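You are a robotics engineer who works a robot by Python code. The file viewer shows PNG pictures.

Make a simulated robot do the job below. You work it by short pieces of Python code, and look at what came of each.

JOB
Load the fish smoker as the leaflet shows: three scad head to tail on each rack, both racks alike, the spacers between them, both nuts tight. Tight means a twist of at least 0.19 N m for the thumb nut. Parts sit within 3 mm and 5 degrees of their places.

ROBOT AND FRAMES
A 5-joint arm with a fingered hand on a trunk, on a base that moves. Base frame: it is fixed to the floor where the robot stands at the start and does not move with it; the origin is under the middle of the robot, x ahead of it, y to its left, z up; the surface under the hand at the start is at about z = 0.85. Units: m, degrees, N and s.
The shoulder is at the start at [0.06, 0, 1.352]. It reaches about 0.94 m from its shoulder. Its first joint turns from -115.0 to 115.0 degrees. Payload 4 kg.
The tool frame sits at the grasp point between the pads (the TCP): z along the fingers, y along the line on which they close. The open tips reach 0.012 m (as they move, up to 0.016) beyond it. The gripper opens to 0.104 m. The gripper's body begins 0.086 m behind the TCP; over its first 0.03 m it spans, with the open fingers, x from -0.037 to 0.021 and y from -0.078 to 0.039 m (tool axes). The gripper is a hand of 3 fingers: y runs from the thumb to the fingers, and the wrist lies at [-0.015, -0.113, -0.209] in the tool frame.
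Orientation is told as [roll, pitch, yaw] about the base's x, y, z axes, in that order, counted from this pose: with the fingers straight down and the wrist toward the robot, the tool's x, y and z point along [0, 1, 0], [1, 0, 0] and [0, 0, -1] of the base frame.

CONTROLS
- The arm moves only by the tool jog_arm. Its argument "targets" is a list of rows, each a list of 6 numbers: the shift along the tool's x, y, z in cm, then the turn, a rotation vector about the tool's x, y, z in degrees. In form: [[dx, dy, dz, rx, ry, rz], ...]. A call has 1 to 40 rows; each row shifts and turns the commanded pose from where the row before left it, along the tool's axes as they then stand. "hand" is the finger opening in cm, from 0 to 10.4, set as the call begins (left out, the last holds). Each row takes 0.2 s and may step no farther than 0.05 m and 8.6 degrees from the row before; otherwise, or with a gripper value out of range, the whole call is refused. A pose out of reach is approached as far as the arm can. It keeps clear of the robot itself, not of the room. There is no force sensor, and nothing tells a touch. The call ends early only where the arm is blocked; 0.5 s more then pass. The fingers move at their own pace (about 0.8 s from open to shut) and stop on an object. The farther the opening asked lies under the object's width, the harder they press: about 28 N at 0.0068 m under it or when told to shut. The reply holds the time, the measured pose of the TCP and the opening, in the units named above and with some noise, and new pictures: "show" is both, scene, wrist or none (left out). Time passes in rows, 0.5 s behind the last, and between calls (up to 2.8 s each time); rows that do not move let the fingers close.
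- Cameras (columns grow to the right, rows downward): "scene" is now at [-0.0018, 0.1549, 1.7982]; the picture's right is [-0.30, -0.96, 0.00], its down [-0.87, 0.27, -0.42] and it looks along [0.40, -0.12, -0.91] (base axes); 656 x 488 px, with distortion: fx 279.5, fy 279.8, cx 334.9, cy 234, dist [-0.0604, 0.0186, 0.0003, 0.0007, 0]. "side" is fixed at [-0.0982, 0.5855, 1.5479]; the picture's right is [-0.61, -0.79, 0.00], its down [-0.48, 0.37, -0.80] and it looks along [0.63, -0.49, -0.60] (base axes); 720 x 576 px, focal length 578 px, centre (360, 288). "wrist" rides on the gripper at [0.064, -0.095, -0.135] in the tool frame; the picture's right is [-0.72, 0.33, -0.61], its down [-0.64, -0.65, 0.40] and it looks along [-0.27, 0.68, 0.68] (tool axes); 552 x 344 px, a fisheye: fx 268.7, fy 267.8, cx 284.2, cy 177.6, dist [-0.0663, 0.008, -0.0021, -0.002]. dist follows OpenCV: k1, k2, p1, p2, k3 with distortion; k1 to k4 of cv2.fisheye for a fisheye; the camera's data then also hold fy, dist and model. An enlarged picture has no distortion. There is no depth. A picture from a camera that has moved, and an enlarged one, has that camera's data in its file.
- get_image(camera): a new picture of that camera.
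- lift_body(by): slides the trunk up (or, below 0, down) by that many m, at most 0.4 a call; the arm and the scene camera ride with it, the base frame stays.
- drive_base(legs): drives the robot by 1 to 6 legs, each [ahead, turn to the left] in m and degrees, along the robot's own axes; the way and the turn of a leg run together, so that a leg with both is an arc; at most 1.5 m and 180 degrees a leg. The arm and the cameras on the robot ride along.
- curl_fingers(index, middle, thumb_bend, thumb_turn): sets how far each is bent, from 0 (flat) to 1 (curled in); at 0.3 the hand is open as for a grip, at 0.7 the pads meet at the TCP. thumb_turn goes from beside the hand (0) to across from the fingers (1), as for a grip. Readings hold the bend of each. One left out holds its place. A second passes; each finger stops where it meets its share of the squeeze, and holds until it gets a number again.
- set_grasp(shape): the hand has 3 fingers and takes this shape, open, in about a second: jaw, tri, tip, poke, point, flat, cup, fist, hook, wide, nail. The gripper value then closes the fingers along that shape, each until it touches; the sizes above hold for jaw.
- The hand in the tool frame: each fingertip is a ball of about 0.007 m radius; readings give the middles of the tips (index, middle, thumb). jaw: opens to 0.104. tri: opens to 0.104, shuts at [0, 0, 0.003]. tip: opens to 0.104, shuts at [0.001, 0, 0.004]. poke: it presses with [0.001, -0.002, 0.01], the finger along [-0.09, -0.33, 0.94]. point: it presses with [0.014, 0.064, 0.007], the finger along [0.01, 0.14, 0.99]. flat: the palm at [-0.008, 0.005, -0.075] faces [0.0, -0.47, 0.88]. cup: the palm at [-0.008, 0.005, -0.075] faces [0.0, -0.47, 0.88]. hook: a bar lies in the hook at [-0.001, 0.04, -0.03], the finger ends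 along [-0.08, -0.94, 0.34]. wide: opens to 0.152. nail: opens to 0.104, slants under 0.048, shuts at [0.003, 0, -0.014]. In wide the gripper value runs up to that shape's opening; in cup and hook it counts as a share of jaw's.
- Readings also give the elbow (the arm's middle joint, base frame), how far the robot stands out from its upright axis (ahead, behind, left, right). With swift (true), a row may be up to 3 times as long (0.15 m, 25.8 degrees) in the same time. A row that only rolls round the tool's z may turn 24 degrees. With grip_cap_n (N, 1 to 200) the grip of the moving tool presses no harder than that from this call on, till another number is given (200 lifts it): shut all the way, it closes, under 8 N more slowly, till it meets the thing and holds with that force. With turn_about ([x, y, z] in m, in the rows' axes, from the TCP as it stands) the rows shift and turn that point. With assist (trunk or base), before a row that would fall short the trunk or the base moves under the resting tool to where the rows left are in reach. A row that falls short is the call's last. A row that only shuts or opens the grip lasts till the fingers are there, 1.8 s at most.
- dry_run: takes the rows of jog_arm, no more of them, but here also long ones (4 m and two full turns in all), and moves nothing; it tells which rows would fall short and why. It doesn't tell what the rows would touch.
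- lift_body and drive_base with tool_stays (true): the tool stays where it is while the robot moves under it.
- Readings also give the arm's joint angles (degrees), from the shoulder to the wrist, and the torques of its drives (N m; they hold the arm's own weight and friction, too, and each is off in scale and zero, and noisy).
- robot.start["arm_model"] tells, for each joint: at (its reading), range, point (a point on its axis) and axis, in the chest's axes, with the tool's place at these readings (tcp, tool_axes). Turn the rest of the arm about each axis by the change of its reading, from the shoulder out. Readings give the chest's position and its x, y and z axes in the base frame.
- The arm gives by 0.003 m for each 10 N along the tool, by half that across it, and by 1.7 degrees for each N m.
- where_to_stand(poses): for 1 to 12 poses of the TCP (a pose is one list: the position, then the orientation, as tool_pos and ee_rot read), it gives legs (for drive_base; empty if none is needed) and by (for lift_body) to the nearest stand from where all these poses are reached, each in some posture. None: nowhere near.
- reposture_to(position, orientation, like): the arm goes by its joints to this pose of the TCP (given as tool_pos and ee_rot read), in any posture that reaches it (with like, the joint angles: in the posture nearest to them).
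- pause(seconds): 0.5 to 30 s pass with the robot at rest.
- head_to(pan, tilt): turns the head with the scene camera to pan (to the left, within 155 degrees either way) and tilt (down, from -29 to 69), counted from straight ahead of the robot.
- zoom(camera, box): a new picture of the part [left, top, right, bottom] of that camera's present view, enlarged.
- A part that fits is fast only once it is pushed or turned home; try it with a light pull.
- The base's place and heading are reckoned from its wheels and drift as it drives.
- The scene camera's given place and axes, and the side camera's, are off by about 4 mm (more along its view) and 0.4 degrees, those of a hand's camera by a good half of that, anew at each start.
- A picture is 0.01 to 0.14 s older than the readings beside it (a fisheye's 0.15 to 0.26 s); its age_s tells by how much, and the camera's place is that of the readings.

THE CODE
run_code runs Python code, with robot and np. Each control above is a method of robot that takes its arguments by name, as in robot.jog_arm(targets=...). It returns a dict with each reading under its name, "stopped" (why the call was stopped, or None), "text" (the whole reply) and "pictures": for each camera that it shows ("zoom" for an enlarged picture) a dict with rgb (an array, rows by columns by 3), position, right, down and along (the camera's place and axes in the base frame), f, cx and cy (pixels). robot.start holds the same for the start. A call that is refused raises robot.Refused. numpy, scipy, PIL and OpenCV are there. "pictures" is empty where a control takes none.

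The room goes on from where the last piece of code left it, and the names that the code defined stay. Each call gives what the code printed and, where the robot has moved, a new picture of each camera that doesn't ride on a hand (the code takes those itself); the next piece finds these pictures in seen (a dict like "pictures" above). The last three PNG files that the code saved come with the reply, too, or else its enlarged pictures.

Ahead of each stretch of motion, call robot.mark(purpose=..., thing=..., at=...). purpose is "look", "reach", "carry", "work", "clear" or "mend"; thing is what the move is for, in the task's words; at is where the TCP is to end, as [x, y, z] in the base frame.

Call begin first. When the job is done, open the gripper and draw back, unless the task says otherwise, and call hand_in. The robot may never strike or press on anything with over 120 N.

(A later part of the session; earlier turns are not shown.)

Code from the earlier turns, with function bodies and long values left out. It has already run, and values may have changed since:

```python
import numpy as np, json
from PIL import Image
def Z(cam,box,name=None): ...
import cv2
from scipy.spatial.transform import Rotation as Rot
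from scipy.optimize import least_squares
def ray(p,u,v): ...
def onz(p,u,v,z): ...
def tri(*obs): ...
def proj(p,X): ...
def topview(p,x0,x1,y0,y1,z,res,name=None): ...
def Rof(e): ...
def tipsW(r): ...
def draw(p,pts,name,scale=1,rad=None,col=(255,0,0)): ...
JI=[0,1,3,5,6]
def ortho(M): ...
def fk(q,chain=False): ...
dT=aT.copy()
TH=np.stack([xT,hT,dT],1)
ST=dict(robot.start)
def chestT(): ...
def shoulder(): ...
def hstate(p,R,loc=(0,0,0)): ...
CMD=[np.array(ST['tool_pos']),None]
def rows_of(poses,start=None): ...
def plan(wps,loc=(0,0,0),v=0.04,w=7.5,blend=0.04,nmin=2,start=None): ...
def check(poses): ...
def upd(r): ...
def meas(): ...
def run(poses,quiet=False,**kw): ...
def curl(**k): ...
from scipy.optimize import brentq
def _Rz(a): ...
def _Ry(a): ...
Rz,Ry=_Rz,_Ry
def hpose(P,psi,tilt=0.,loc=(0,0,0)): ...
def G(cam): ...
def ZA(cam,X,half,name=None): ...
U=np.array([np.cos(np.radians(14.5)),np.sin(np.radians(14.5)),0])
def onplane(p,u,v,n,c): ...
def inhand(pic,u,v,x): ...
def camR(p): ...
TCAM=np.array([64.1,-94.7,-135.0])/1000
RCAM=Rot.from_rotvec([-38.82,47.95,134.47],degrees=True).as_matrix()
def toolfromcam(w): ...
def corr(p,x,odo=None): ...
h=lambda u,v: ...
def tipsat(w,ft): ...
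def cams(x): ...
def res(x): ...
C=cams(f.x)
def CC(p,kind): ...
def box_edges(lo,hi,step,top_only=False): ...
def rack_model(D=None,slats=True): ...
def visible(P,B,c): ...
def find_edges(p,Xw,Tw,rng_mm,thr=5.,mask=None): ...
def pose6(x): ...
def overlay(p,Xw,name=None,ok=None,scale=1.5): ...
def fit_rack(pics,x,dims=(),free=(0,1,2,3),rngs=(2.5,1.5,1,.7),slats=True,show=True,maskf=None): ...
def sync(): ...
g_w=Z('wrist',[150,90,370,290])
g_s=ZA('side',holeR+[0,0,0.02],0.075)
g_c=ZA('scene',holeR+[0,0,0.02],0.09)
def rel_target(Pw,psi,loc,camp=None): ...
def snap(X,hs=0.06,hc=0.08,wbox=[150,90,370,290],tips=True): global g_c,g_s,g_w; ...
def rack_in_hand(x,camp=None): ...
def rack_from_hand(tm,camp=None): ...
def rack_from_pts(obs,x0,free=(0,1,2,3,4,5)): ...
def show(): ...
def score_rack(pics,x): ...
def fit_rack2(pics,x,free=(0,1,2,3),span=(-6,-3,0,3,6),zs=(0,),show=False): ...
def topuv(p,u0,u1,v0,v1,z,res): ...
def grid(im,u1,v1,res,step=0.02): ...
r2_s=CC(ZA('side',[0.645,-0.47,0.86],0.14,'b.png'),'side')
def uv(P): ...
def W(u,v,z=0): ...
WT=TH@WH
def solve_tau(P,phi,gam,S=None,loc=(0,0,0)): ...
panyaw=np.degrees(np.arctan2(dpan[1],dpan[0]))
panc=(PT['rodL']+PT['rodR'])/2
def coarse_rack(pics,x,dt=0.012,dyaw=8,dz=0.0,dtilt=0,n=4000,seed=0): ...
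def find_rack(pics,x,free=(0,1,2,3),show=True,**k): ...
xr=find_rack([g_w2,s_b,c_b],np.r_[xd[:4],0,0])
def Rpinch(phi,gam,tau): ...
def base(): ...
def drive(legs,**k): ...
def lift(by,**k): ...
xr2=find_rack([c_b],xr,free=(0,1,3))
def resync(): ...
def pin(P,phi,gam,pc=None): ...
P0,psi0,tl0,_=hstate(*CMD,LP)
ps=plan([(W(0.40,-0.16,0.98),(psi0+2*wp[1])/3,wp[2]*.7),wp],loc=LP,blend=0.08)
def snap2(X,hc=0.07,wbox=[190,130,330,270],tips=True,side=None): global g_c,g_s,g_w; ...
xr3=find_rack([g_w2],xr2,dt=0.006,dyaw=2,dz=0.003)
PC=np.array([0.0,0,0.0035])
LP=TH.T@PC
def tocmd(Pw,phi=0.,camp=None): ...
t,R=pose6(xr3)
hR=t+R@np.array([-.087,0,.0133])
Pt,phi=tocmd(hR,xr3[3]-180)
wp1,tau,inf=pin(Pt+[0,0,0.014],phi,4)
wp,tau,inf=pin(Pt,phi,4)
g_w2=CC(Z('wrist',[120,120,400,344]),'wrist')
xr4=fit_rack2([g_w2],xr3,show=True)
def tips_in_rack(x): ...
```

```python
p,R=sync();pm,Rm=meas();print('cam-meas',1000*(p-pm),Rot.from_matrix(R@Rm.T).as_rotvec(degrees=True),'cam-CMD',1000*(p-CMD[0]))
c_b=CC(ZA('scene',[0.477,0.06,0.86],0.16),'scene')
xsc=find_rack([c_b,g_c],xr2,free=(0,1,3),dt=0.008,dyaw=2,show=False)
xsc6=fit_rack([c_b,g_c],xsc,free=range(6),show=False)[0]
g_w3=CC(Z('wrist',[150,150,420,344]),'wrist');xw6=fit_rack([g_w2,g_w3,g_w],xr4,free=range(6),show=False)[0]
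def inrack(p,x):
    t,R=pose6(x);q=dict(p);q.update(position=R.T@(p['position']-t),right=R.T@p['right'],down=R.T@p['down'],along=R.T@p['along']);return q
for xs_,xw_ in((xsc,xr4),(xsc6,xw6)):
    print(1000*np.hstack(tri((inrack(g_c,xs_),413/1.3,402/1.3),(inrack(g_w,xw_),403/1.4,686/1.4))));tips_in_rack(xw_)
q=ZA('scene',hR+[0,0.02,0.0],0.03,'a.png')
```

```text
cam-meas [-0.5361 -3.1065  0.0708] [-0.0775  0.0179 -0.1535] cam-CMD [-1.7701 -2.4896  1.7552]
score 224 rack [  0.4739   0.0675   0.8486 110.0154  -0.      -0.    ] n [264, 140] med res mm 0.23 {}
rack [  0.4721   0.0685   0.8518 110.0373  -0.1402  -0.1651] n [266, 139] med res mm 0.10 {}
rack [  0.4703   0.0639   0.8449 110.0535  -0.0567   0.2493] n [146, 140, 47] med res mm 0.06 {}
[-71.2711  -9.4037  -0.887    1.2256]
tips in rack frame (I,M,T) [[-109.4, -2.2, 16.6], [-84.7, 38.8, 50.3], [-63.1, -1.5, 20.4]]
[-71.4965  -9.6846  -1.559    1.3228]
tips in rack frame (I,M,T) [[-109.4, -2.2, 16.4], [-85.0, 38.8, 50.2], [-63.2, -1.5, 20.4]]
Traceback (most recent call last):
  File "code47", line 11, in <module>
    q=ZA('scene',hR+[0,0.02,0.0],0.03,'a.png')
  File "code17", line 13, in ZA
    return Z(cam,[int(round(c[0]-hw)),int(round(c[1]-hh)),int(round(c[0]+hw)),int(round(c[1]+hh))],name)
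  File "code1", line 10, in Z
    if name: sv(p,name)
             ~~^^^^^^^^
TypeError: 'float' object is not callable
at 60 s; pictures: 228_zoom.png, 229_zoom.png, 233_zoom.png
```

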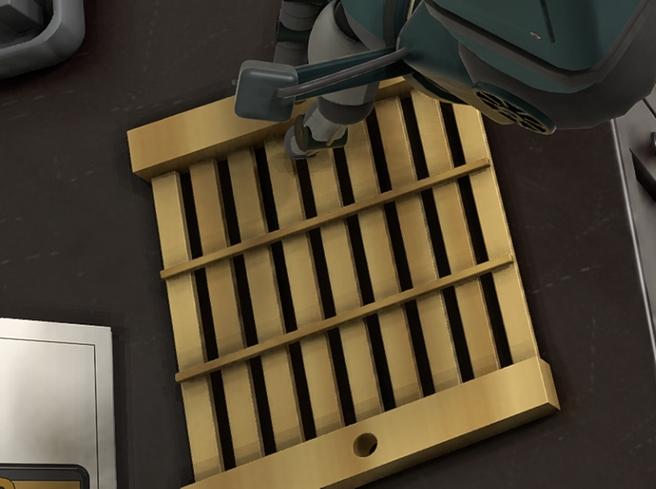

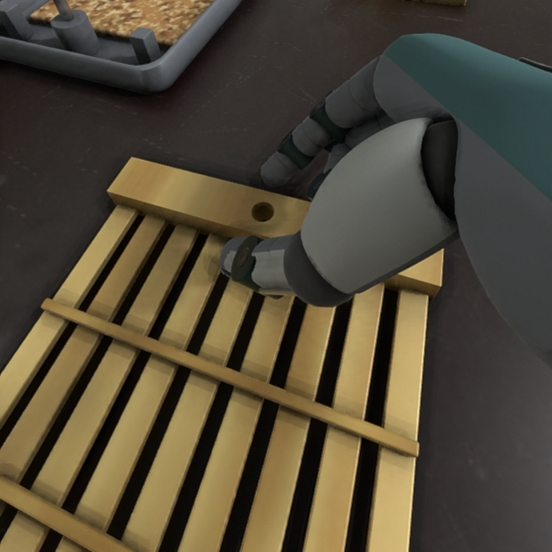

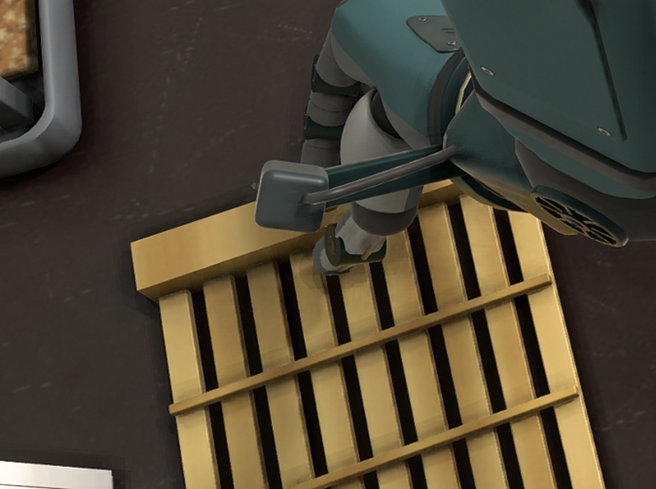

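```python
def Z(cam,box,name=None):
    p=robot.zoom(camera=cam,box=[int(b) for b in box])['pictures']['zoom']
    if name: Image.fromarray(p['rgb']).save(name)
    return p
def repose(p):
    q=dict(p);Rc=CMD[1]@RCAM;q.update(position=CMD[0]+CMD[1]@TCAM,right=Rc[:,0],down=Rc[:,1],along=Rc[:,2]);return CC(q,'wrist')
def WZ(box): return repose(Z('wrist',box))
def sync(): return CMD[0].copy(),CMD[1].copy()
def resync():
    p1,R1=meas();p2,R2=toolfromcam(G('wrist'));c,Rc=chestT();p3,R3=fk(np.array(ST['joint angles'])[JI])
    p=(2*p1+p2+2*(c+Rc@p3))/5;R=ortho(R1+R2+Rc@R3)
    print('resync',np.round(1000*(p-CMD[0]),1),np.round(Rot.from_matrix(R@CMD[1].T).as_rotvec(degrees=True),2));CMD[0],CMD[1]=p,R
def snap2(X,hc=0.07,wbox=[190,130,330,270],tips=True,side=None):
    global g_w,g_c,g_s
    g_w=WZ(wbox);g_c=CC(ZA('scene',X,hc),'scene')
    tw=CMD[0]+np.array(ST['fingertips'])@CMD[1].T
    L=[(g_w,'b',1.4),(g_c,'c',1.3)]
    if side: g_s=CC(ZA('side',X,side),'side');L.append((g_s,'a',1.2))
    for q,n,s in L:
        if tips: draw(q,tw,n+'.png',s,.007)
        else: Image.fromarray(cv2.resize(q['rgb'],None,fx=s,fy=s,interpolation=cv2.INTER_CUBIC)).save(n+'.png')
RB=[150,150,420,344]
g_w2=WZ(RB);xr4=find_rack([g_w2],xr4,dt=0.006,dyaw=1,dz=0.004,show=False);tips_in_rack(xr4)
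t,R=pose6(xr4);hR=t+R@np.array([-.087,0,.0133]);phi=xr4[3]-180
wp,tau,inf=pin(hR,phi,4);print(1000*(hR-hstate(*CMD,LP)[0]))
r=run(plan([wp],loc=LP,v=0.005));show()
g_w2=WZ(RB);xr4=fit_rack2([g_w2],xr4,show=True,zs=(0,2));tips_in_rack(xr4)
```

```text
score 118 rack [  0.4721   0.0665   0.8436 109.9739  -0.      -0.    ] n [141] med res mm 0.06 {}
tips in rack frame (I,M,T) [[-109.4, -2.2, 16.4], [-84.9, 38.8, 50.1], [-63.2, -1.5, 20.4]]
[-1.8766 -0.8896 -5.0979]
t 61.0 stopped None pos [ 0.4987 -0.0135  0.8639] err mm [-1.   2.7  4.5] deg [ 0.14 -0.38  0.2 ] q [-49.1  39.9 123.7 -34.7  60.5] chest [-0.0382, 0.2561, 1.1085]
61.0 [0.4987, -0.0135, 0.8639] [0.57, 0.93, 0.57, 1.0] [[-0.2, 15.8, 16.8], [-8.7, 25.3, -40.3], [3.3, -20.3, -11.6]] [ -0.46 -11.04  -3.29   0.49  -0.44]
score 116 rack [  0.4713   0.0644   0.844  110.1431  -0.      -0.    ] n [140] med res mm 0.08 {}
tips in rack frame (I,M,T) [[-107.9, -1.3, 10.8], [-83.3, 39.5, 44.7], [-62.4, -3.3, 17.1]]
at 61 s; pictures: scene, side, a.png
```

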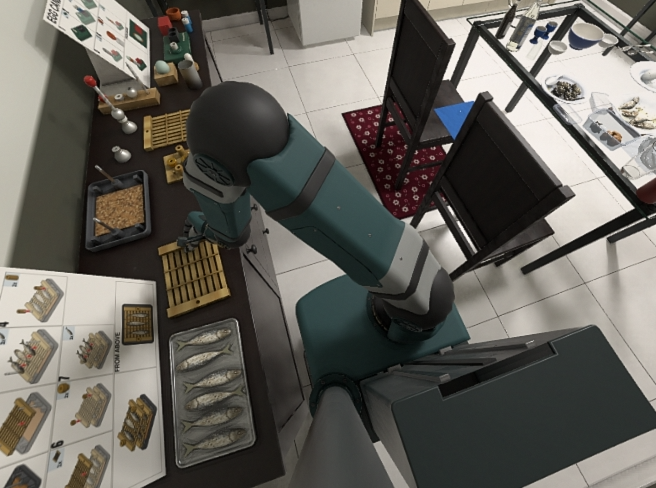

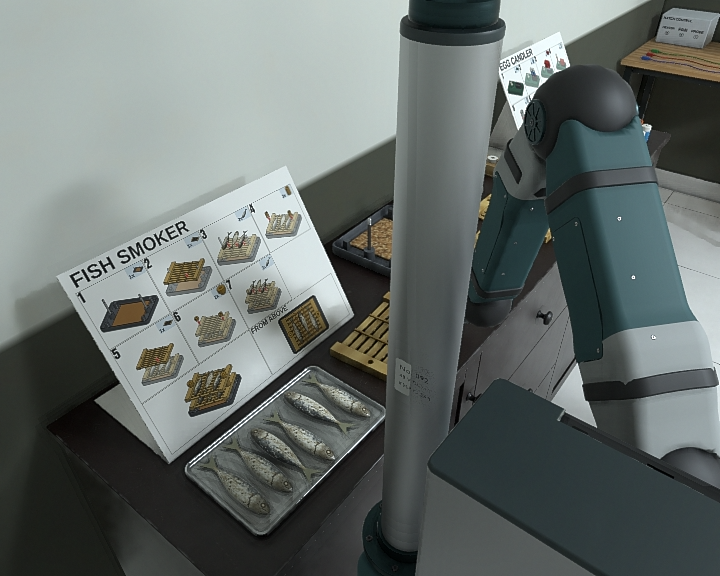

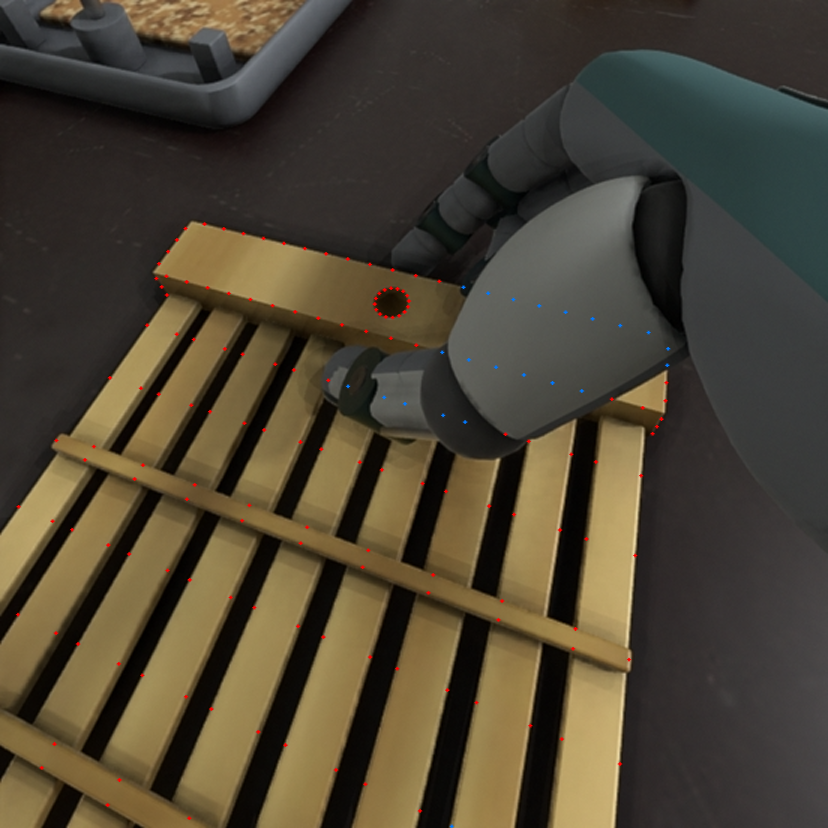

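```python
P,psi,tl,_=hstate(*CMD,LP)
r=run(plan([(P+[0.001,0,0.0015],psi,tl)],loc=LP,nmin=1)[-1:]);show()
def grip(hand,**k):
    r=robot.jog_arm(targets=[[0,0,0,0,0,0]],hand=hand,**k);upd(r);print('t',r['time_s'],'width',r['width'],'tips',np.round(1000*np.array(r['fingertips']),1).tolist(),'pos',r['tool_pos'],np.array(ST['joint torques'])[JI]);return r
r=grip(0)
g_w2=WZ(RB);xr5=fit_rack2([g_w2],xr4,free=range(6),zs=(0,2));tips_in_rack(xr5)
robot.mark(purpose='carry',thing='lower rack',at=[0.499,-0.014,0.872])
P,psi,tl,_=hstate(*CMD,LP)
r=run(plan([(P+[0,0,0.009],psi,tl)],loc=LP,v=0.003));show();print(ST['width'])
g_w2=WZ(RB);xr6=find_rack([g_w2],xr5+[0,0,0.004,0,0,0],free=range(6),dt=0.004,dyaw=2,dz=0.007,dtilt=4);tips_in_rack(xr6)
snap2(hR)
```

```text
t 61.7 stopped None pos [ 0.5023 -0.0148  0.867 ] err mm [1.6 1.4 6.1] deg [ 0.26 -0.43 -0.06] q [-49.1  39.8 123.6 -34.5  60.6] chest [-0.0381, 0.2561, 1.1085]
61.7 [0.5023, -0.0148, 0.867] [0.57, 0.93, 0.58, 1.0] [[-0.2, 15.8, 16.8], [-8.7, 25.3, -40.3], [0.7, -21.1, -11.1]] [ -0.39 -10.32  -2.29   0.85  -0.55]
t 62.6 width 0.019 tips [[0.1, 18.1, 4.2], [-8.7, -4.1, -47.4], [3.2, -17.4, 3.5]] pos [0.5005, -0.0141, 0.8635] [  1.89 -15.01  -4.35  -0.27  -0.33]
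score 122 rack [  0.4719   0.0643   0.8446 110.049    0.4124   0.2297] n [142] med res mm 0.05 {}
tips in rack frame (I,M,T) [[-103.4, -2.2, 11.6], [-83.5, 39.3, 45.1], [-68.1, -4.1, 16.9]]
t 64.7 stopped None pos [ 0.5    -0.0149  0.8697] err mm [-0.7  1.3 -0.2] deg [-0.01 -0.31  0.02] q [-49.   38.8 124.1 -34.1  60.2] chest [-0.0377, 0.2554, 1.1082]
64.7 [0.5, -0.0149, 0.8697] [0.63, 1.0, 0.64, 1.0] [[0.6, 10.1, 13.2], [-9.1, 33.3, -48.8], [0.9, -14.3, -7.6]] [  0.5  -16.29  -5.33  -1.19  -0.03]
0.0167
score 117 rack [  0.4646   0.0611   0.8525 112.4356   0.1767   2.2832] n [141] med res mm 0.06 {}
tips in rack frame (I,M,T) [[-101.5, -6.6, 9.4], [-85.1, 42.8, 51.5], [-69.9, -6.9, 14.5]]
at 65 s; pictures: scene, side, a.png, b.png, c.png
```

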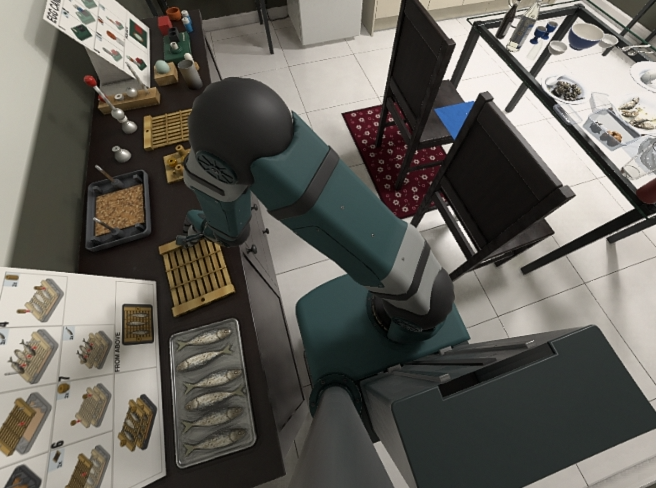

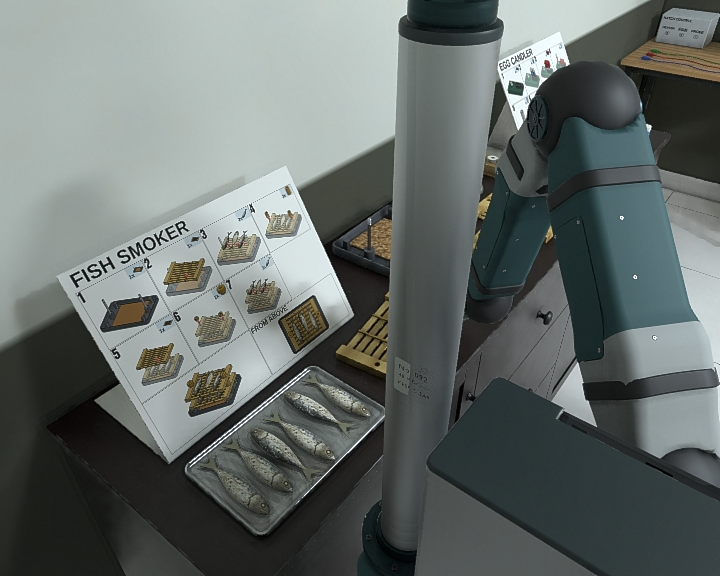

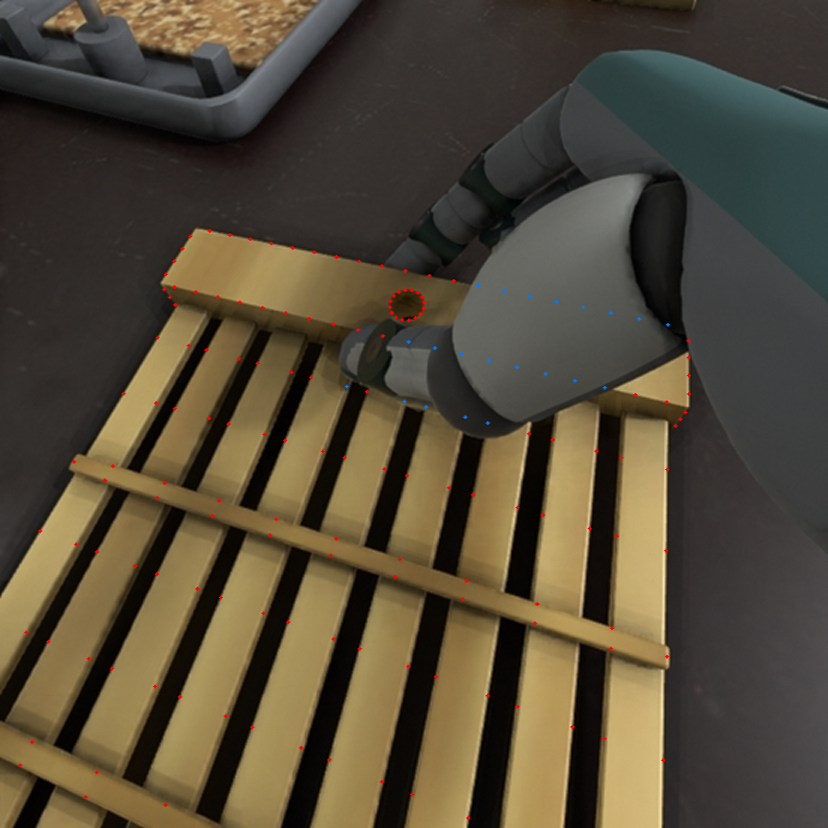

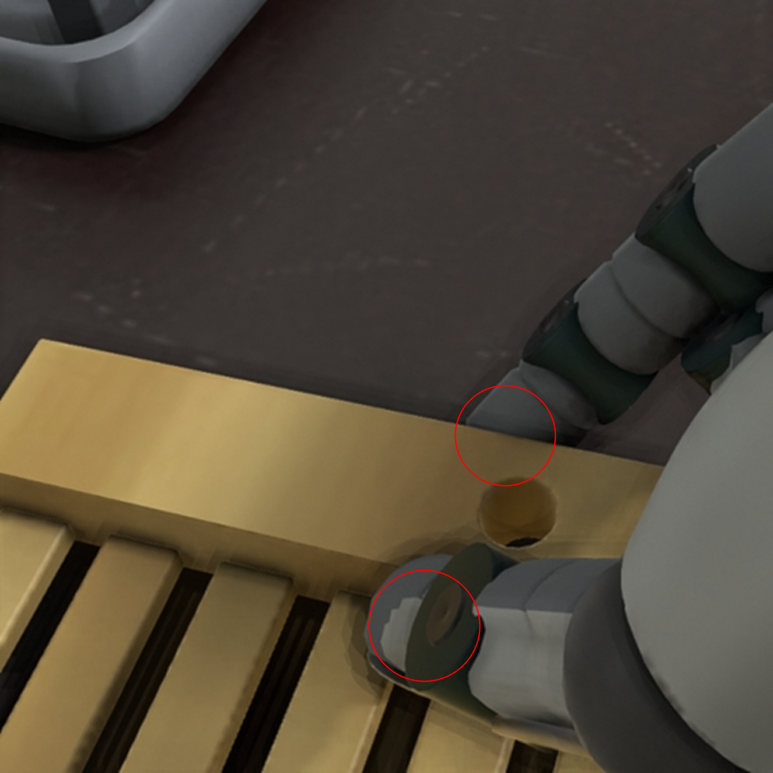

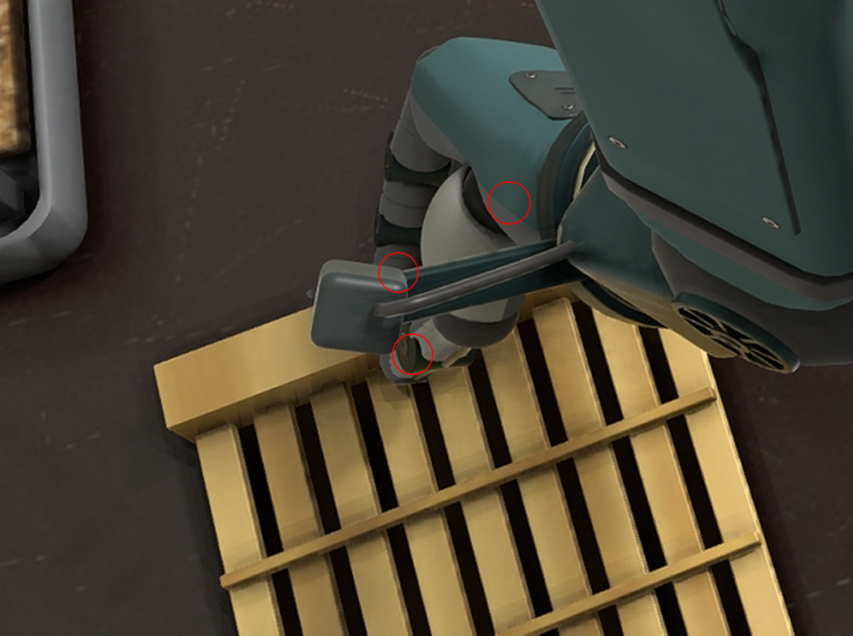

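```python
def obj_in_tool(x):
    t,R=pose6(x);return CMD[1].T@(t-CMD[0]),CMD[1].T@R
def x_of(t,Rr):
    yaw=np.degrees(np.arctan2(Rr[1,0],Rr[0,0]));f=least_squares(lambda y:(pose6([0,0,0,*y])[1]-Rr).ravel(),[yaw,0,0]);return np.r_[t,f.x]
def obj_now(io_,pose=None):
    p,R=pose or CMD;return x_of(p+R@io_[0],R@io_[1])
io1=obj_in_tool(xr6)
robot.mark(purpose='carry',thing='lower rack',at=[0.52,-0.03,0.99])
P,psi,tl,_=hstate(*CMD,LP);phi0=np.degrees(np.arctan2(CMD[1][1,1],CMD[1][0,1]))
wp,tau,inf=pin(P+[0.02,-0.012,0.125],phi0,4);print(tau,inf)
r=run(plan([(P+[0,0,0.04],psi,tl),wp],loc=LP,v=0.025));show();print(ST['width'])
g_w2=WZ(RB);xp=obj_now(io1);print(xp);xr7=find_rack([g_w2],xp,free=range(6),dt=0.004,dyaw=2,dz=0.007,dtilt=5);tips_in_rack(xr7)
```

```text
42.05398023593651 {'az': np.float64(-26.29639042477594), 'roll': np.float64(-59.72688763884798), 'lat': np.float64(2.7952060708587267e-16), 'reach': np.float64(0.40942683434527355)}
t 66.4 stopped None pos [ 0.5205 -0.0276  0.9954] err mm [-0.2  0.6  0.5] deg [-0.04 -0.17 -0.07] q [-48.8  22.1 120.8 -13.7  59.9] chest [-0.0378, 0.2554, 1.1082]
66.4 [0.5205, -0.0276, 0.9954] [0.63, 1.0, 0.64, 1.0] [[0.6, 10.1, 13.2], [-9.1, 33.3, -48.8], [1.6, -13.9, -6.3]] [  0.22 -14.69  -7.84  -1.1    0.03]
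0.0169
[  0.4845   0.049    0.9775 112.4678   0.5351   2.2811]
score 109 rack [  0.4871   0.0506   0.9792 110.8591   0.0768   1.4461] n [139] med res mm 0.07 {}
tips in rack frame (I,M,T) [[-101.6, -6.5, 9.2], [-86.0, 43.0, 51.4], [-71.0, -6.9, 13.7]]
at 66 s; pictures: scene, side, a.png
```

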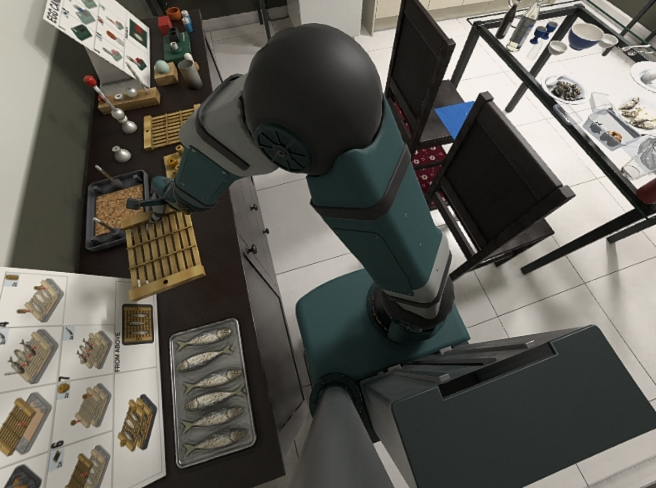

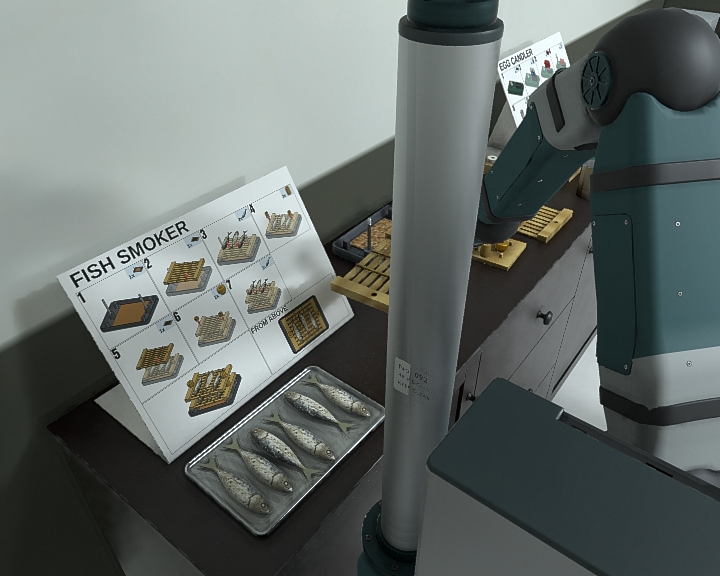

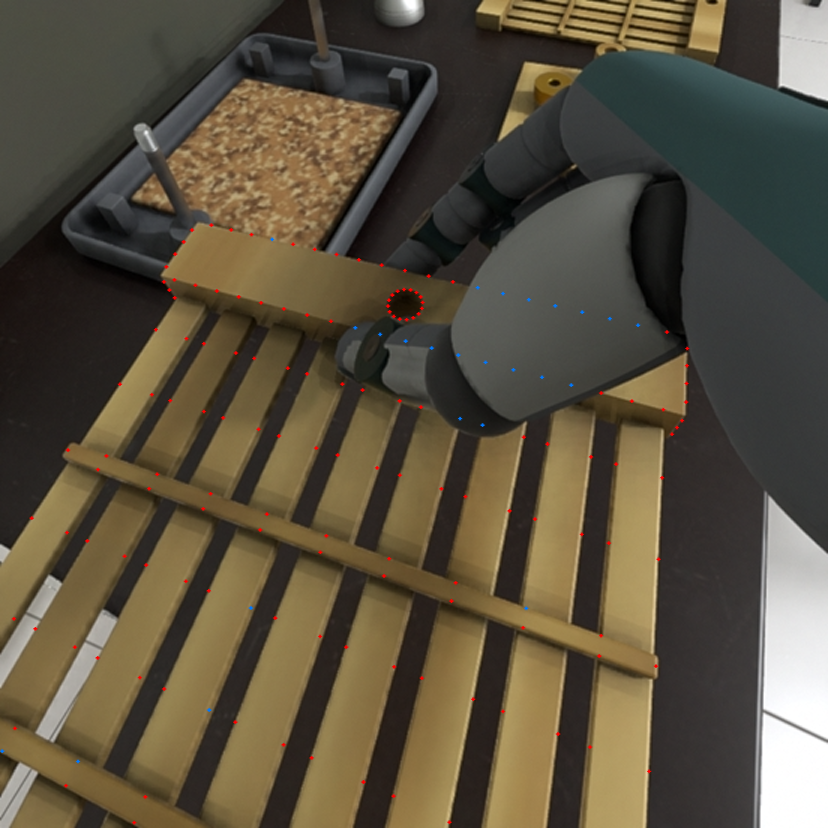

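```python
def circ(c,r,n=16,a0=0,a1=360):
    th=np.radians(np.linspace(a0,a1,n,endpoint=False));return [np.array(c)+r*np.array([np.cos(a),np.sin(a),0]) for a in th],[np.array([-np.sin(a),np.cos(a),0]) for a in th]
def cyl_sil(c,r,z0,z1,cam,n=6):
    d=cam[:2]-np.array(c);L=np.linalg.norm(d);d/=L;pp=np.array([-d[1],d[0]]);k=r/L;P=[]
    for s in(-1,1):
        q=np.array(c)+r*(d*k+s*pp*np.sqrt(1-k*k))
        P+=[np.r_[q,z] for z in np.linspace(z0,z1,n)]
    return P,[np.array([0,0,1.])]*len(P)
PD=dict(rr=3.5,rt=104.,tr=2.7,br=11.,bz=29.,py=60.,pw=5.,ox=114.,oy=85.,oz=24.,wt=3.5)
def pan_model(cam,D=None):
    D=D or PD;P=[];T=[];B=[];cam=cam*1000
    def add(a): P.extend(a[0]);T.extend(a[1])
    for s in(-1,1):
        add(cyl_sil((s*87,0),D['rr'],D['bz']+12,D['rt']-14,cam,12));add(circ((s*87,0,D['rt']),D['tr'],10));add(circ((s*87,0,D['bz']),D['br'],18))
        for q in(-1,1):
            lo=[s*87-D['pw'],q*D['py']-D['pw'],16];hi=[s*87+D['pw'],q*D['py']+D['pw'],D['bz']];B.append((lo,hi));add(box_edges(lo,hi,(2,2,0),True))
        for w in(0,D['wt']):
            add(([np.array([a,s*(D['oy']-w),D['oz']]) for a in np.linspace(-90,90,14)],[np.array([1.,0,0])]*14))
            add(([np.array([s*(D['ox']-w),a,D['oz']]) for a in np.linspace(-62,62,10)],[np.array([0,1.,0])]*10))
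    return np.array(P)/1000,np.array(T),np.array(B)/1000
def fit_model(model,DD,pics,x,dims=(),free=(0,1,2,3),rngs=(2.5,1.5,1,.7),show=True,maskf=None,thr=3.,label='',quiet=False):
    x=np.array(x,float);free=list(free);D=dict(DD)
    for rg in rngs:
        t,R=pose6(x);E=[]
        for p in pics:
            cam=R.T@(p['position']-t);P,T,B=model(cam,D);m=visible(P,B,cam) if len(B) else np.ones(len(P),bool)
            if maskf: m&=maskf(p,P@R.T+t)
            E.append((m,)+find_edges(p,P@R.T+t,T@R.T,rg,thr,mask=m)+(cam,P))
        def unpack(y):
            xx=x.copy();xx[free]=y[:len(free)];D2=dict(D);D2.update(zip(dims,y[len(free):]));return xx,D2
        def rs(y):
            xx,D2=unpack(y);t,R=pose6(xx);o=[]
            for p,(m,ok,uv_,n,sc,cam,P) in zip(pics,E):
                if dims: P=model(cam,D2)[0]
                if ok.any(): o.append(((proj(p,P[ok]@R.T+t)-uv_[ok])*n[ok]).sum(1)/sc)
            return np.concatenate(o)
        f=least_squares(rs,np.r_[x[free],[D[k] for k in dims]],loss='cauchy',f_scale=rg/4,x_scale=np.r_[np.array([1e-3,1e-3,1e-3,.5,.5,.5])[free],np.ones(len(dims))]);x,D=unpack(f.x)
    sco=np.exp(-(f.fun/.3)**2).sum()
    if not quiet: print(label,x,'n',[int(e[1].sum()) for e in E],'med %.2f score %.0f'%(np.median(np.abs(f.fun)),sco),{k:round(float(D[k]),2) for k in dims})
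    if show:
        t,R=pose6(x)
        for p,e,nm in zip(pics,E,show if isinstance(show,str) else 'abc'): overlay(p,(model(e[5],D)[0]@R.T+t)[e[0]],nm+'.png',e[1][e[0]])
    return x,D,sco
xpan0=np.r_[panc[:2],0.8485,panyaw,0,0]
xpan0,D,_=fit_model(pan_model,PD,[C['pan_s'],C['pan_c2'],C['pan_w2'],C['pan_c']],xpan0,dims=tuple(PD),free=(0,1,3),rngs=(2.5,2,1.5,1,.7),label='pan')
```

```text
pan [  0.7303  -0.1388   0.8485 106.1002   0.       0.    ] n [227, 220, 216, 228] med 0.18 score 524 {'rr': 3.98, 'rt': 104.72, 'tr': 2.98, 'br': 11.99, 'bz': 28.84, 'py': 60.2, 'pw': 5.89, 'ox': 111.94, 'oy': 82.99, 'oz': 24.41, 'wt': 0.0}
at 66 s; pictures: a.png, b.png, c.png
```

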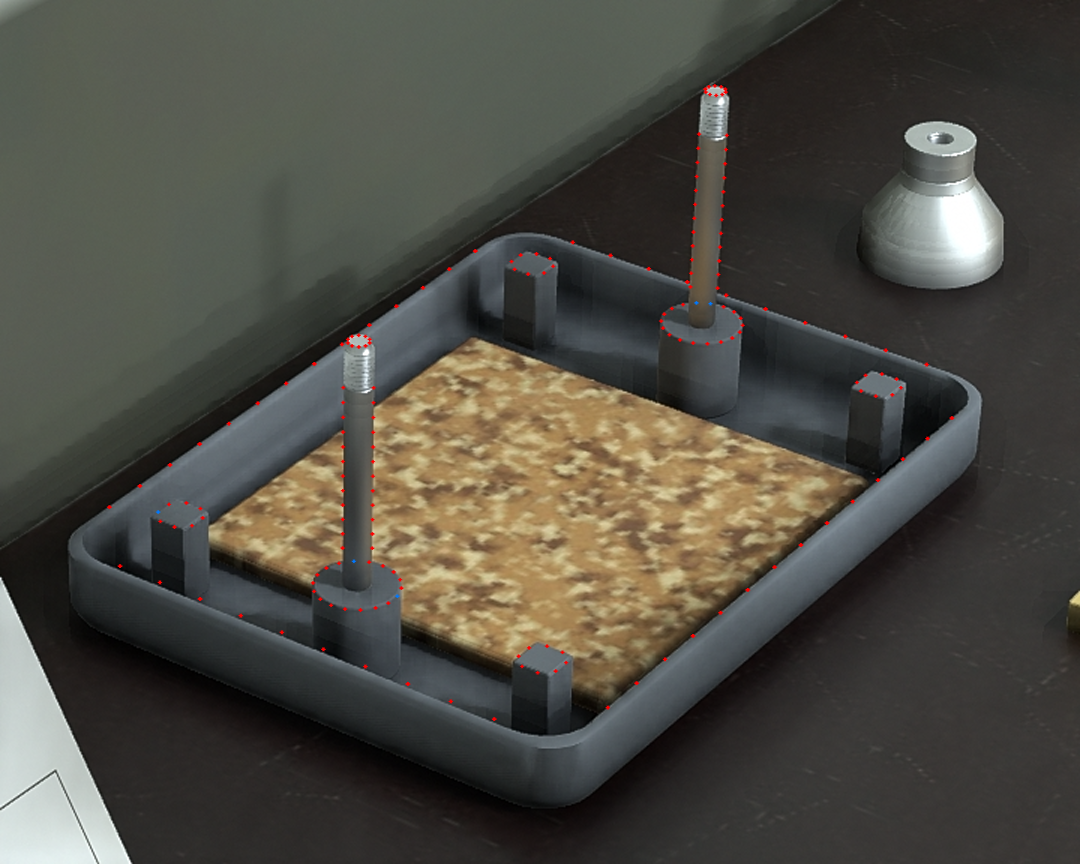

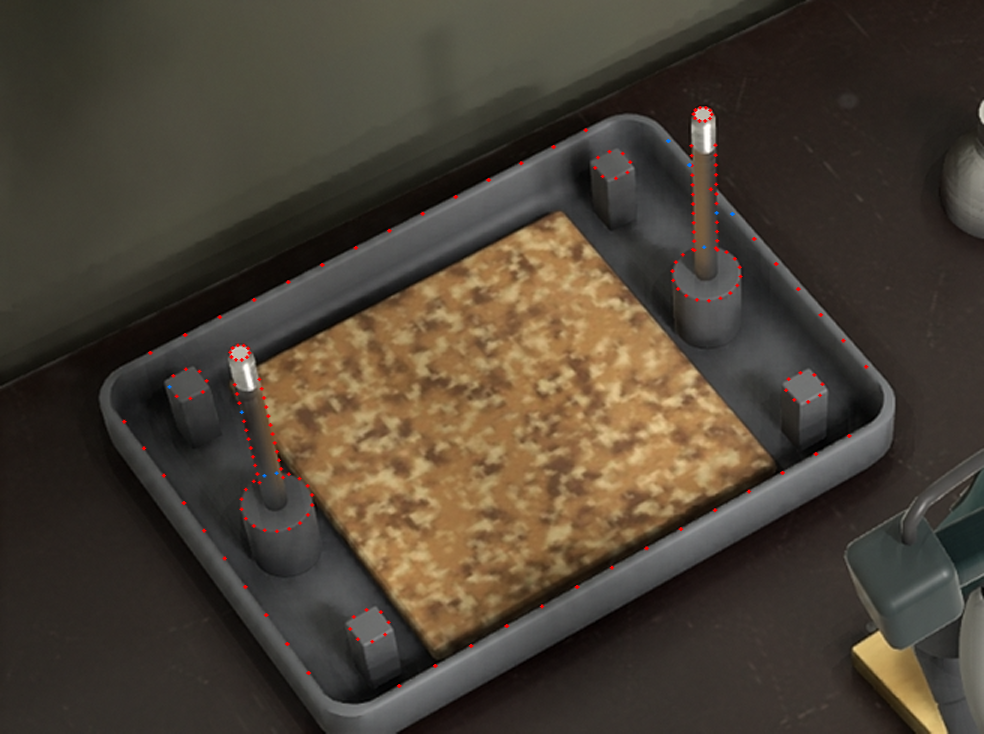

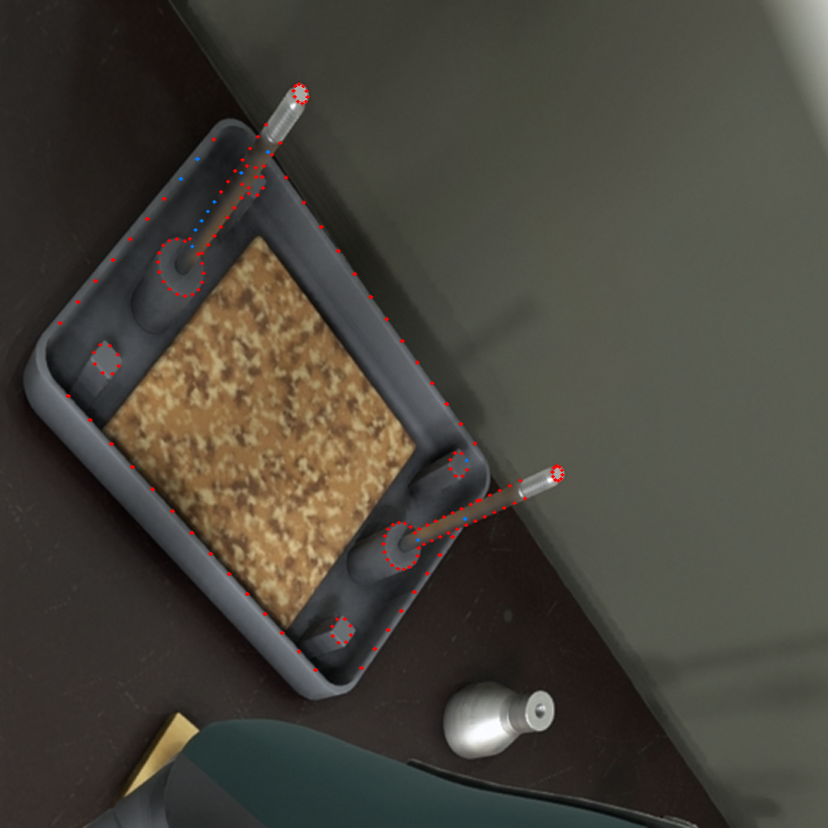

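```python
PD.update(rr=4.,rt=104.8,tr=3.,br=12.,bz=28.9,py=60.1,pw=5.95)
def pan_model(cam,D=None):
    D=D or PD;P=[];T=[];B=[];cam=cam*1000
    def add(a): P.extend(a[0]);T.extend(a[1])
    for s in(-1,1):
        add(cyl_sil((s*87,0),D['rr'],D['bz']+12,D['rt']-3,cam,16));add(circ((s*87,0,D['rt']),D['tr'],12));add(circ((s*87,0,D['bz']),D['br'],20))
        add(cyl_sil((s*87,0),D['br'],16,26,cam,3))
        for q in(-1,1):
            lo=[s*87-D['pw'],q*D['py']-D['pw'],20];hi=[s*87+D['pw'],q*D['py']+D['pw'],D['bz']];B.append((lo,hi));add(box_edges(lo,hi,(3,3,0),True));add(box_edges(lo,hi,(0,0,2)))
    return np.array(P)/1000,np.array(T),np.array(B)/1000
def multi(model,DD,pics,x,free=(0,1,2,3),span=(-3,0,3),zs=(0,),show=True,label='',maskf=None,rngs=(3,2,1.2,.7)):
    best=None
    for dx in span:
      for dy in span:
        for dz in zs:
          try: o=fit_model(model,DD,pics,np.array(x,float)+np.r_[dx,dy,dz,0,0,0]/1000,free=free,show=False,quiet=True,maskf=maskf,rngs=rngs)
          except Exception as e: continue
          if best is None or o[2]>best[2]: best=o
    return fit_model(model,DD,pics,best[0],free=free,show=show,rngs=(1,.7),label=label,maskf=maskf)[0]
def shift_like(xa,xb,x):
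    """apply to x the rigid change that took xa to xb"""
    Q=Rz(xb[3]-xa[3]);return np.r_[xb[:3]+Q@(x[:3]-xa[:3]),x[3]+xb[3]-xa[3],x[4:]]
xpg=shift_like(xr,np.r_[xr4[:4],0,0],xpan0);print(xpg)
g_p=WZ([150,40,380,230])
xp1=multi(pan_model,PD,[g_p],xpg,span=(-6,-3,0,3,6),zs=(0,3),label='pan')
io1=obj_in_tool(xr7)
def tool_for(io_,t,Rr):
    R=Rr@io_[1].T;return t-R@io_[0],R
def place_pose(io_,xpan,z,sag=0.,S=None,da=0,db=0,dyaw=0):
    """on-manifold tool pose that puts the near hole (at its mid height) over the right rod, rack bottom z over the table, with the given sag; the roll about the long axis is what is left"""
    S=shoulder() if S is None else S;tp,Rp=pose6(xpan);H=tp+Rp@np.array([-.087+da,db,z+0.004])
    def mk(roll):
        Rr=Rz(xpan[3]+dyaw)@Ry(sag)@Rot.from_euler('x',roll,degrees=True).as_matrix();t=H-Rr@np.array([-.087,0,.004]);return tool_for(io_,t,Rr)
    def f(roll):
        p,R=mk(roll);Wr=p+R@WT-S;a=R@dT;return (Wr[0]*a[1]-Wr[1]*a[0])/np.hypot(Wr[0],Wr[1])
    roll=brentq(f,-25,25);p,R=mk(roll);return p,R,roll,np.linalg.norm(p+R@WT-S)
S=shoulder();fw=Rz(ST['robot x, y, heading'][2])[:,0]
for d in(0,0.02,0.03,0.04,0.05): print(d,[np.round(place_pose(io1,xp1,z,1.0,S+fw*d)[2:],3) for z in(0.115,0.029)])
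```

```text
[  0.7287  -0.1311   0.8439 107.2652   0.       0.    ]
pan [  0.7304  -0.1315   0.8536 107.2052   0.       0.    ] n [182] med 0.21 score 98 {}
0 [array([0.807, 0.705]), array([0.807, 0.707])]
0.02 [array([-0.657,  0.688]), array([-0.657,  0.69 ])]
0.03 [array([-1.435,  0.68 ]), array([-1.435,  0.682])]
0.04 [array([-2.248,  0.671]), array([-2.248,  0.674])]
0.05 [array([-3.097,  0.663]), array([-3.097,  0.666])]
at 66 s; pictures: a.png
```

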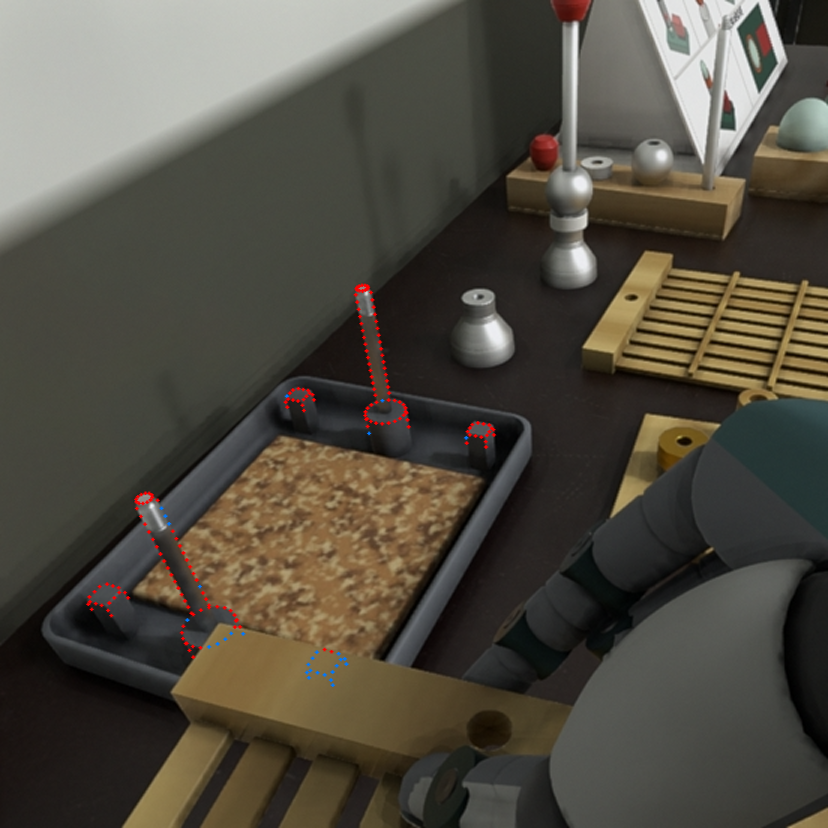

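```python
def rackmask(xrk):
    B=rack_model()[2];t,R=pose6(xrk)
    def m(p,Xw): return visible((Xw-t)@R,B+np.array([[-.001]*3,[.001]*3]),R.T@(p['position']-t))
    return m
xp2=fit_model(pan_model,PD,[g_p],xp1,free=range(6),rngs=(2,1.5,1,.7),maskf=rackmask(xr7))[0]
print(Rot.from_matrix(pose6(xp2)[1]@Rz(-xp2[3])).as_rotvec(degrees=True))
xr20=find_rack([r2_s],np.r_[W(0.525,-0.615,0.8485),15,0,0],free=(0,1,3),dt=0.025,dyaw=8,show=False);print(uv(xr20[:3]))
g_2=WZ([260,60,400,170]);x2=shift_like(xpan0,np.r_[xp2[:4],0,0],xr20)
x2=find_rack([g_2],x2,free=range(6),dt=0.01,dyaw=2,dz=0.01,show=False);overlay(g_2,rack_model()[0]@pose6(x2)[1].T+pose6(x2)[0],'b.png')
print(Rot.from_matrix(pose6(x2)[1]@Rz(-x2[3])).as_rotvec(degrees=True))
```

```text
[  0.7307  -0.1321   0.8533 107.1203   0.2358   0.2251] n [178] med 0.14 score 114 {}
[-0.2845  0.1591 -0.    ]
score 136 rack [ 0.6519 -0.4525  0.8485 14.5579  0.     -0.    ] n [188] med res mm 0.14 {}
[ 0.5178 -0.6013]
score 140 rack [ 0.6594 -0.4486  0.8541 15.5754 -0.0319  0.1655] n [202] med res mm 0.09 {}
[-0.0752  0.1509 -0.    ]
at 66 s; pictures: a.png, b.png
```

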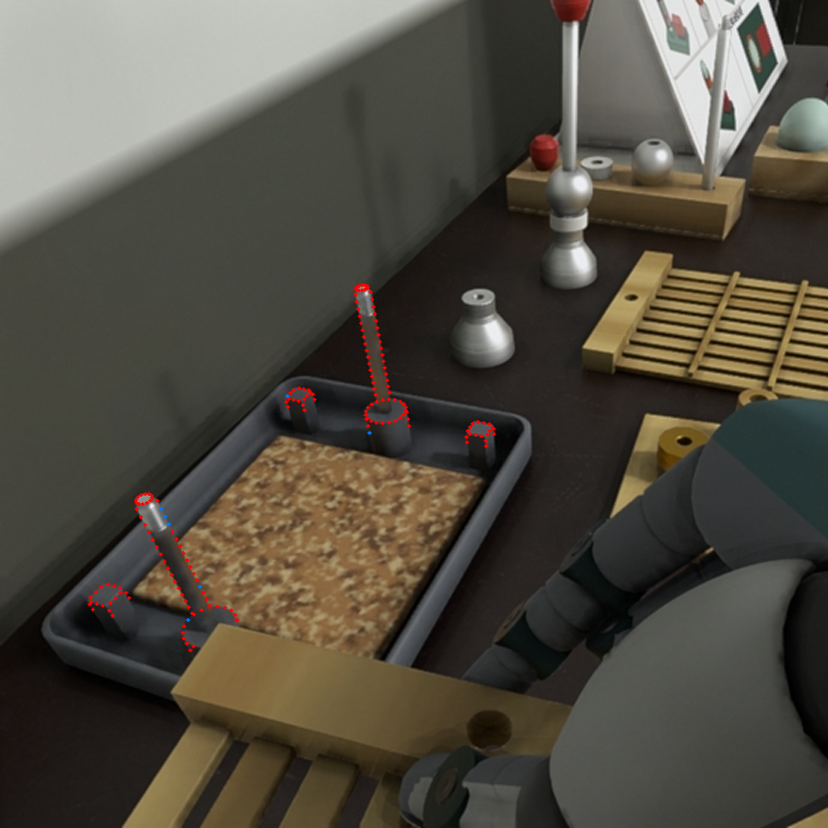

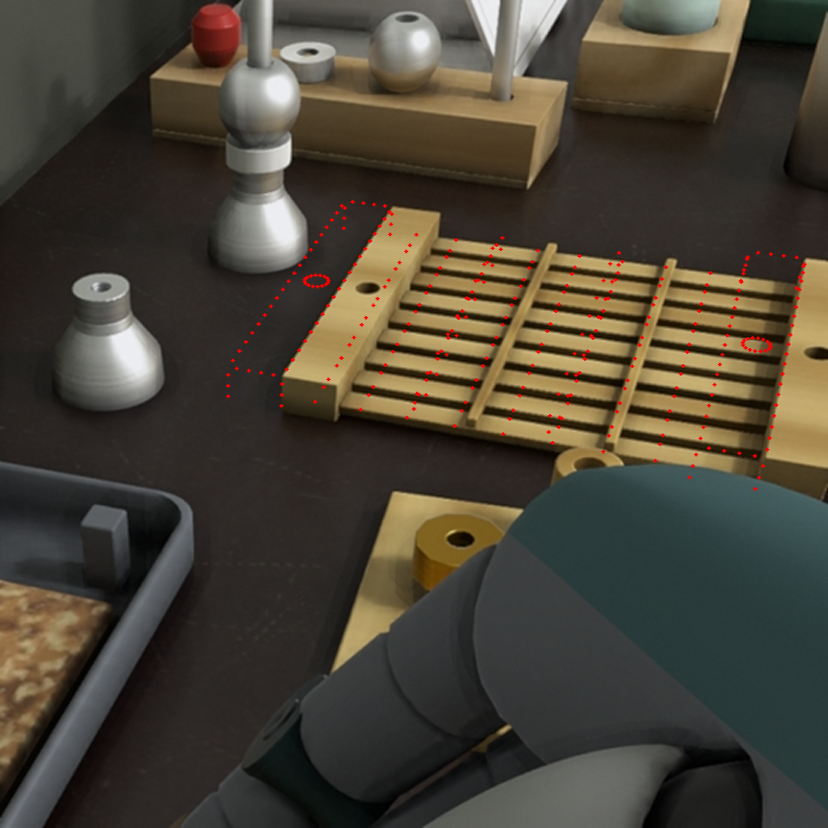

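```python
robot.mark(purpose='carry',thing='lower rack',at=[0.757,-0.215,0.98])
r=drive([[0.035,0]]);resync()
g_w2=WZ(RB);xr7=fit_rack2([g_w2],obj_now(io1),free=range(6));io1=obj_in_tool(xr7);tips_in_rack(xr7)
g_p=WZ([130,40,380,250])
xp2=multi(pan_model,PD,[g_p],np.r_[xp2[:2],0.849,xp2[3],0,0],span=(-4,0,4),label='pan',maskf=rackmask(xr7))
def wp_of(p,R,loc):
    P,psi,tl,inf=hstate(p,R,loc);return (P,psi,tl)
p,R,roll,reach=place_pose(io1,xp2,0.105+0.012,1.2);print(roll,reach)
wp=wp_of(p,R,LP);P0,psi0,tl0,_=hstate(*CMD,LP)
mid=((P0+wp[0])/2-0.025*U+[0,0,0.008],(psi0+wp[1])/2,(tl0+wp[2])/2)
ps=plan([mid,wp],loc=LP,v=0.03,blend=0.1);check(ps)
print([np.round(obj_now(io1,q)[[2,3,4,5]],3).tolist() for q in ps[::3]])
print(robot.dry_run(targets=rows_of(ps))['text'])
```

```text
t 67.9 stopped None base u,v,heading [  0.0272   0.2224 -75.1   ] shoulder [0.0289 0.161 ] tool [0.5284, -0.0628, 0.9956] err [-1.6  1.1  1. ]
resync [-1.6  0.8  1.2] [ 0.   -0.18  0.  ]
score 94 rack [  0.5001   0.0185   0.9835 107.3476  -0.1368  -0.53  ] n [142] med res mm 0.08 {}
tips in rack frame (I,M,T) [[-100.8, -6.0, 10.6], [-87.7, 43.6, 50.9], [-70.9, -6.6, 14.1]]
pan [  0.7272  -0.1314   0.8496 107.1117   0.       0.    ] n [178] med 0.25 score 93 {}
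1.6249341786460767 0.6762944552284016
n 11 reach 0.419..0.676 roll [-59. -57.] az [-27. -29.]
[[0.983, 107.213, 0.073, -0.314], [0.981, 106.768, 1.222, 0.834], [0.974, 106.828, 1.6, 1.189], [0.966, 107.066, 1.621, 1.198]]
every row is in reach
fingertips at the last pose, as now bent (base frame): [[0.763, -0.226, 0.978], [0.713, -0.228, 1.019], [0.755, -0.197, 0.981]]
at 68 s; pictures: scene, side, a.png
```

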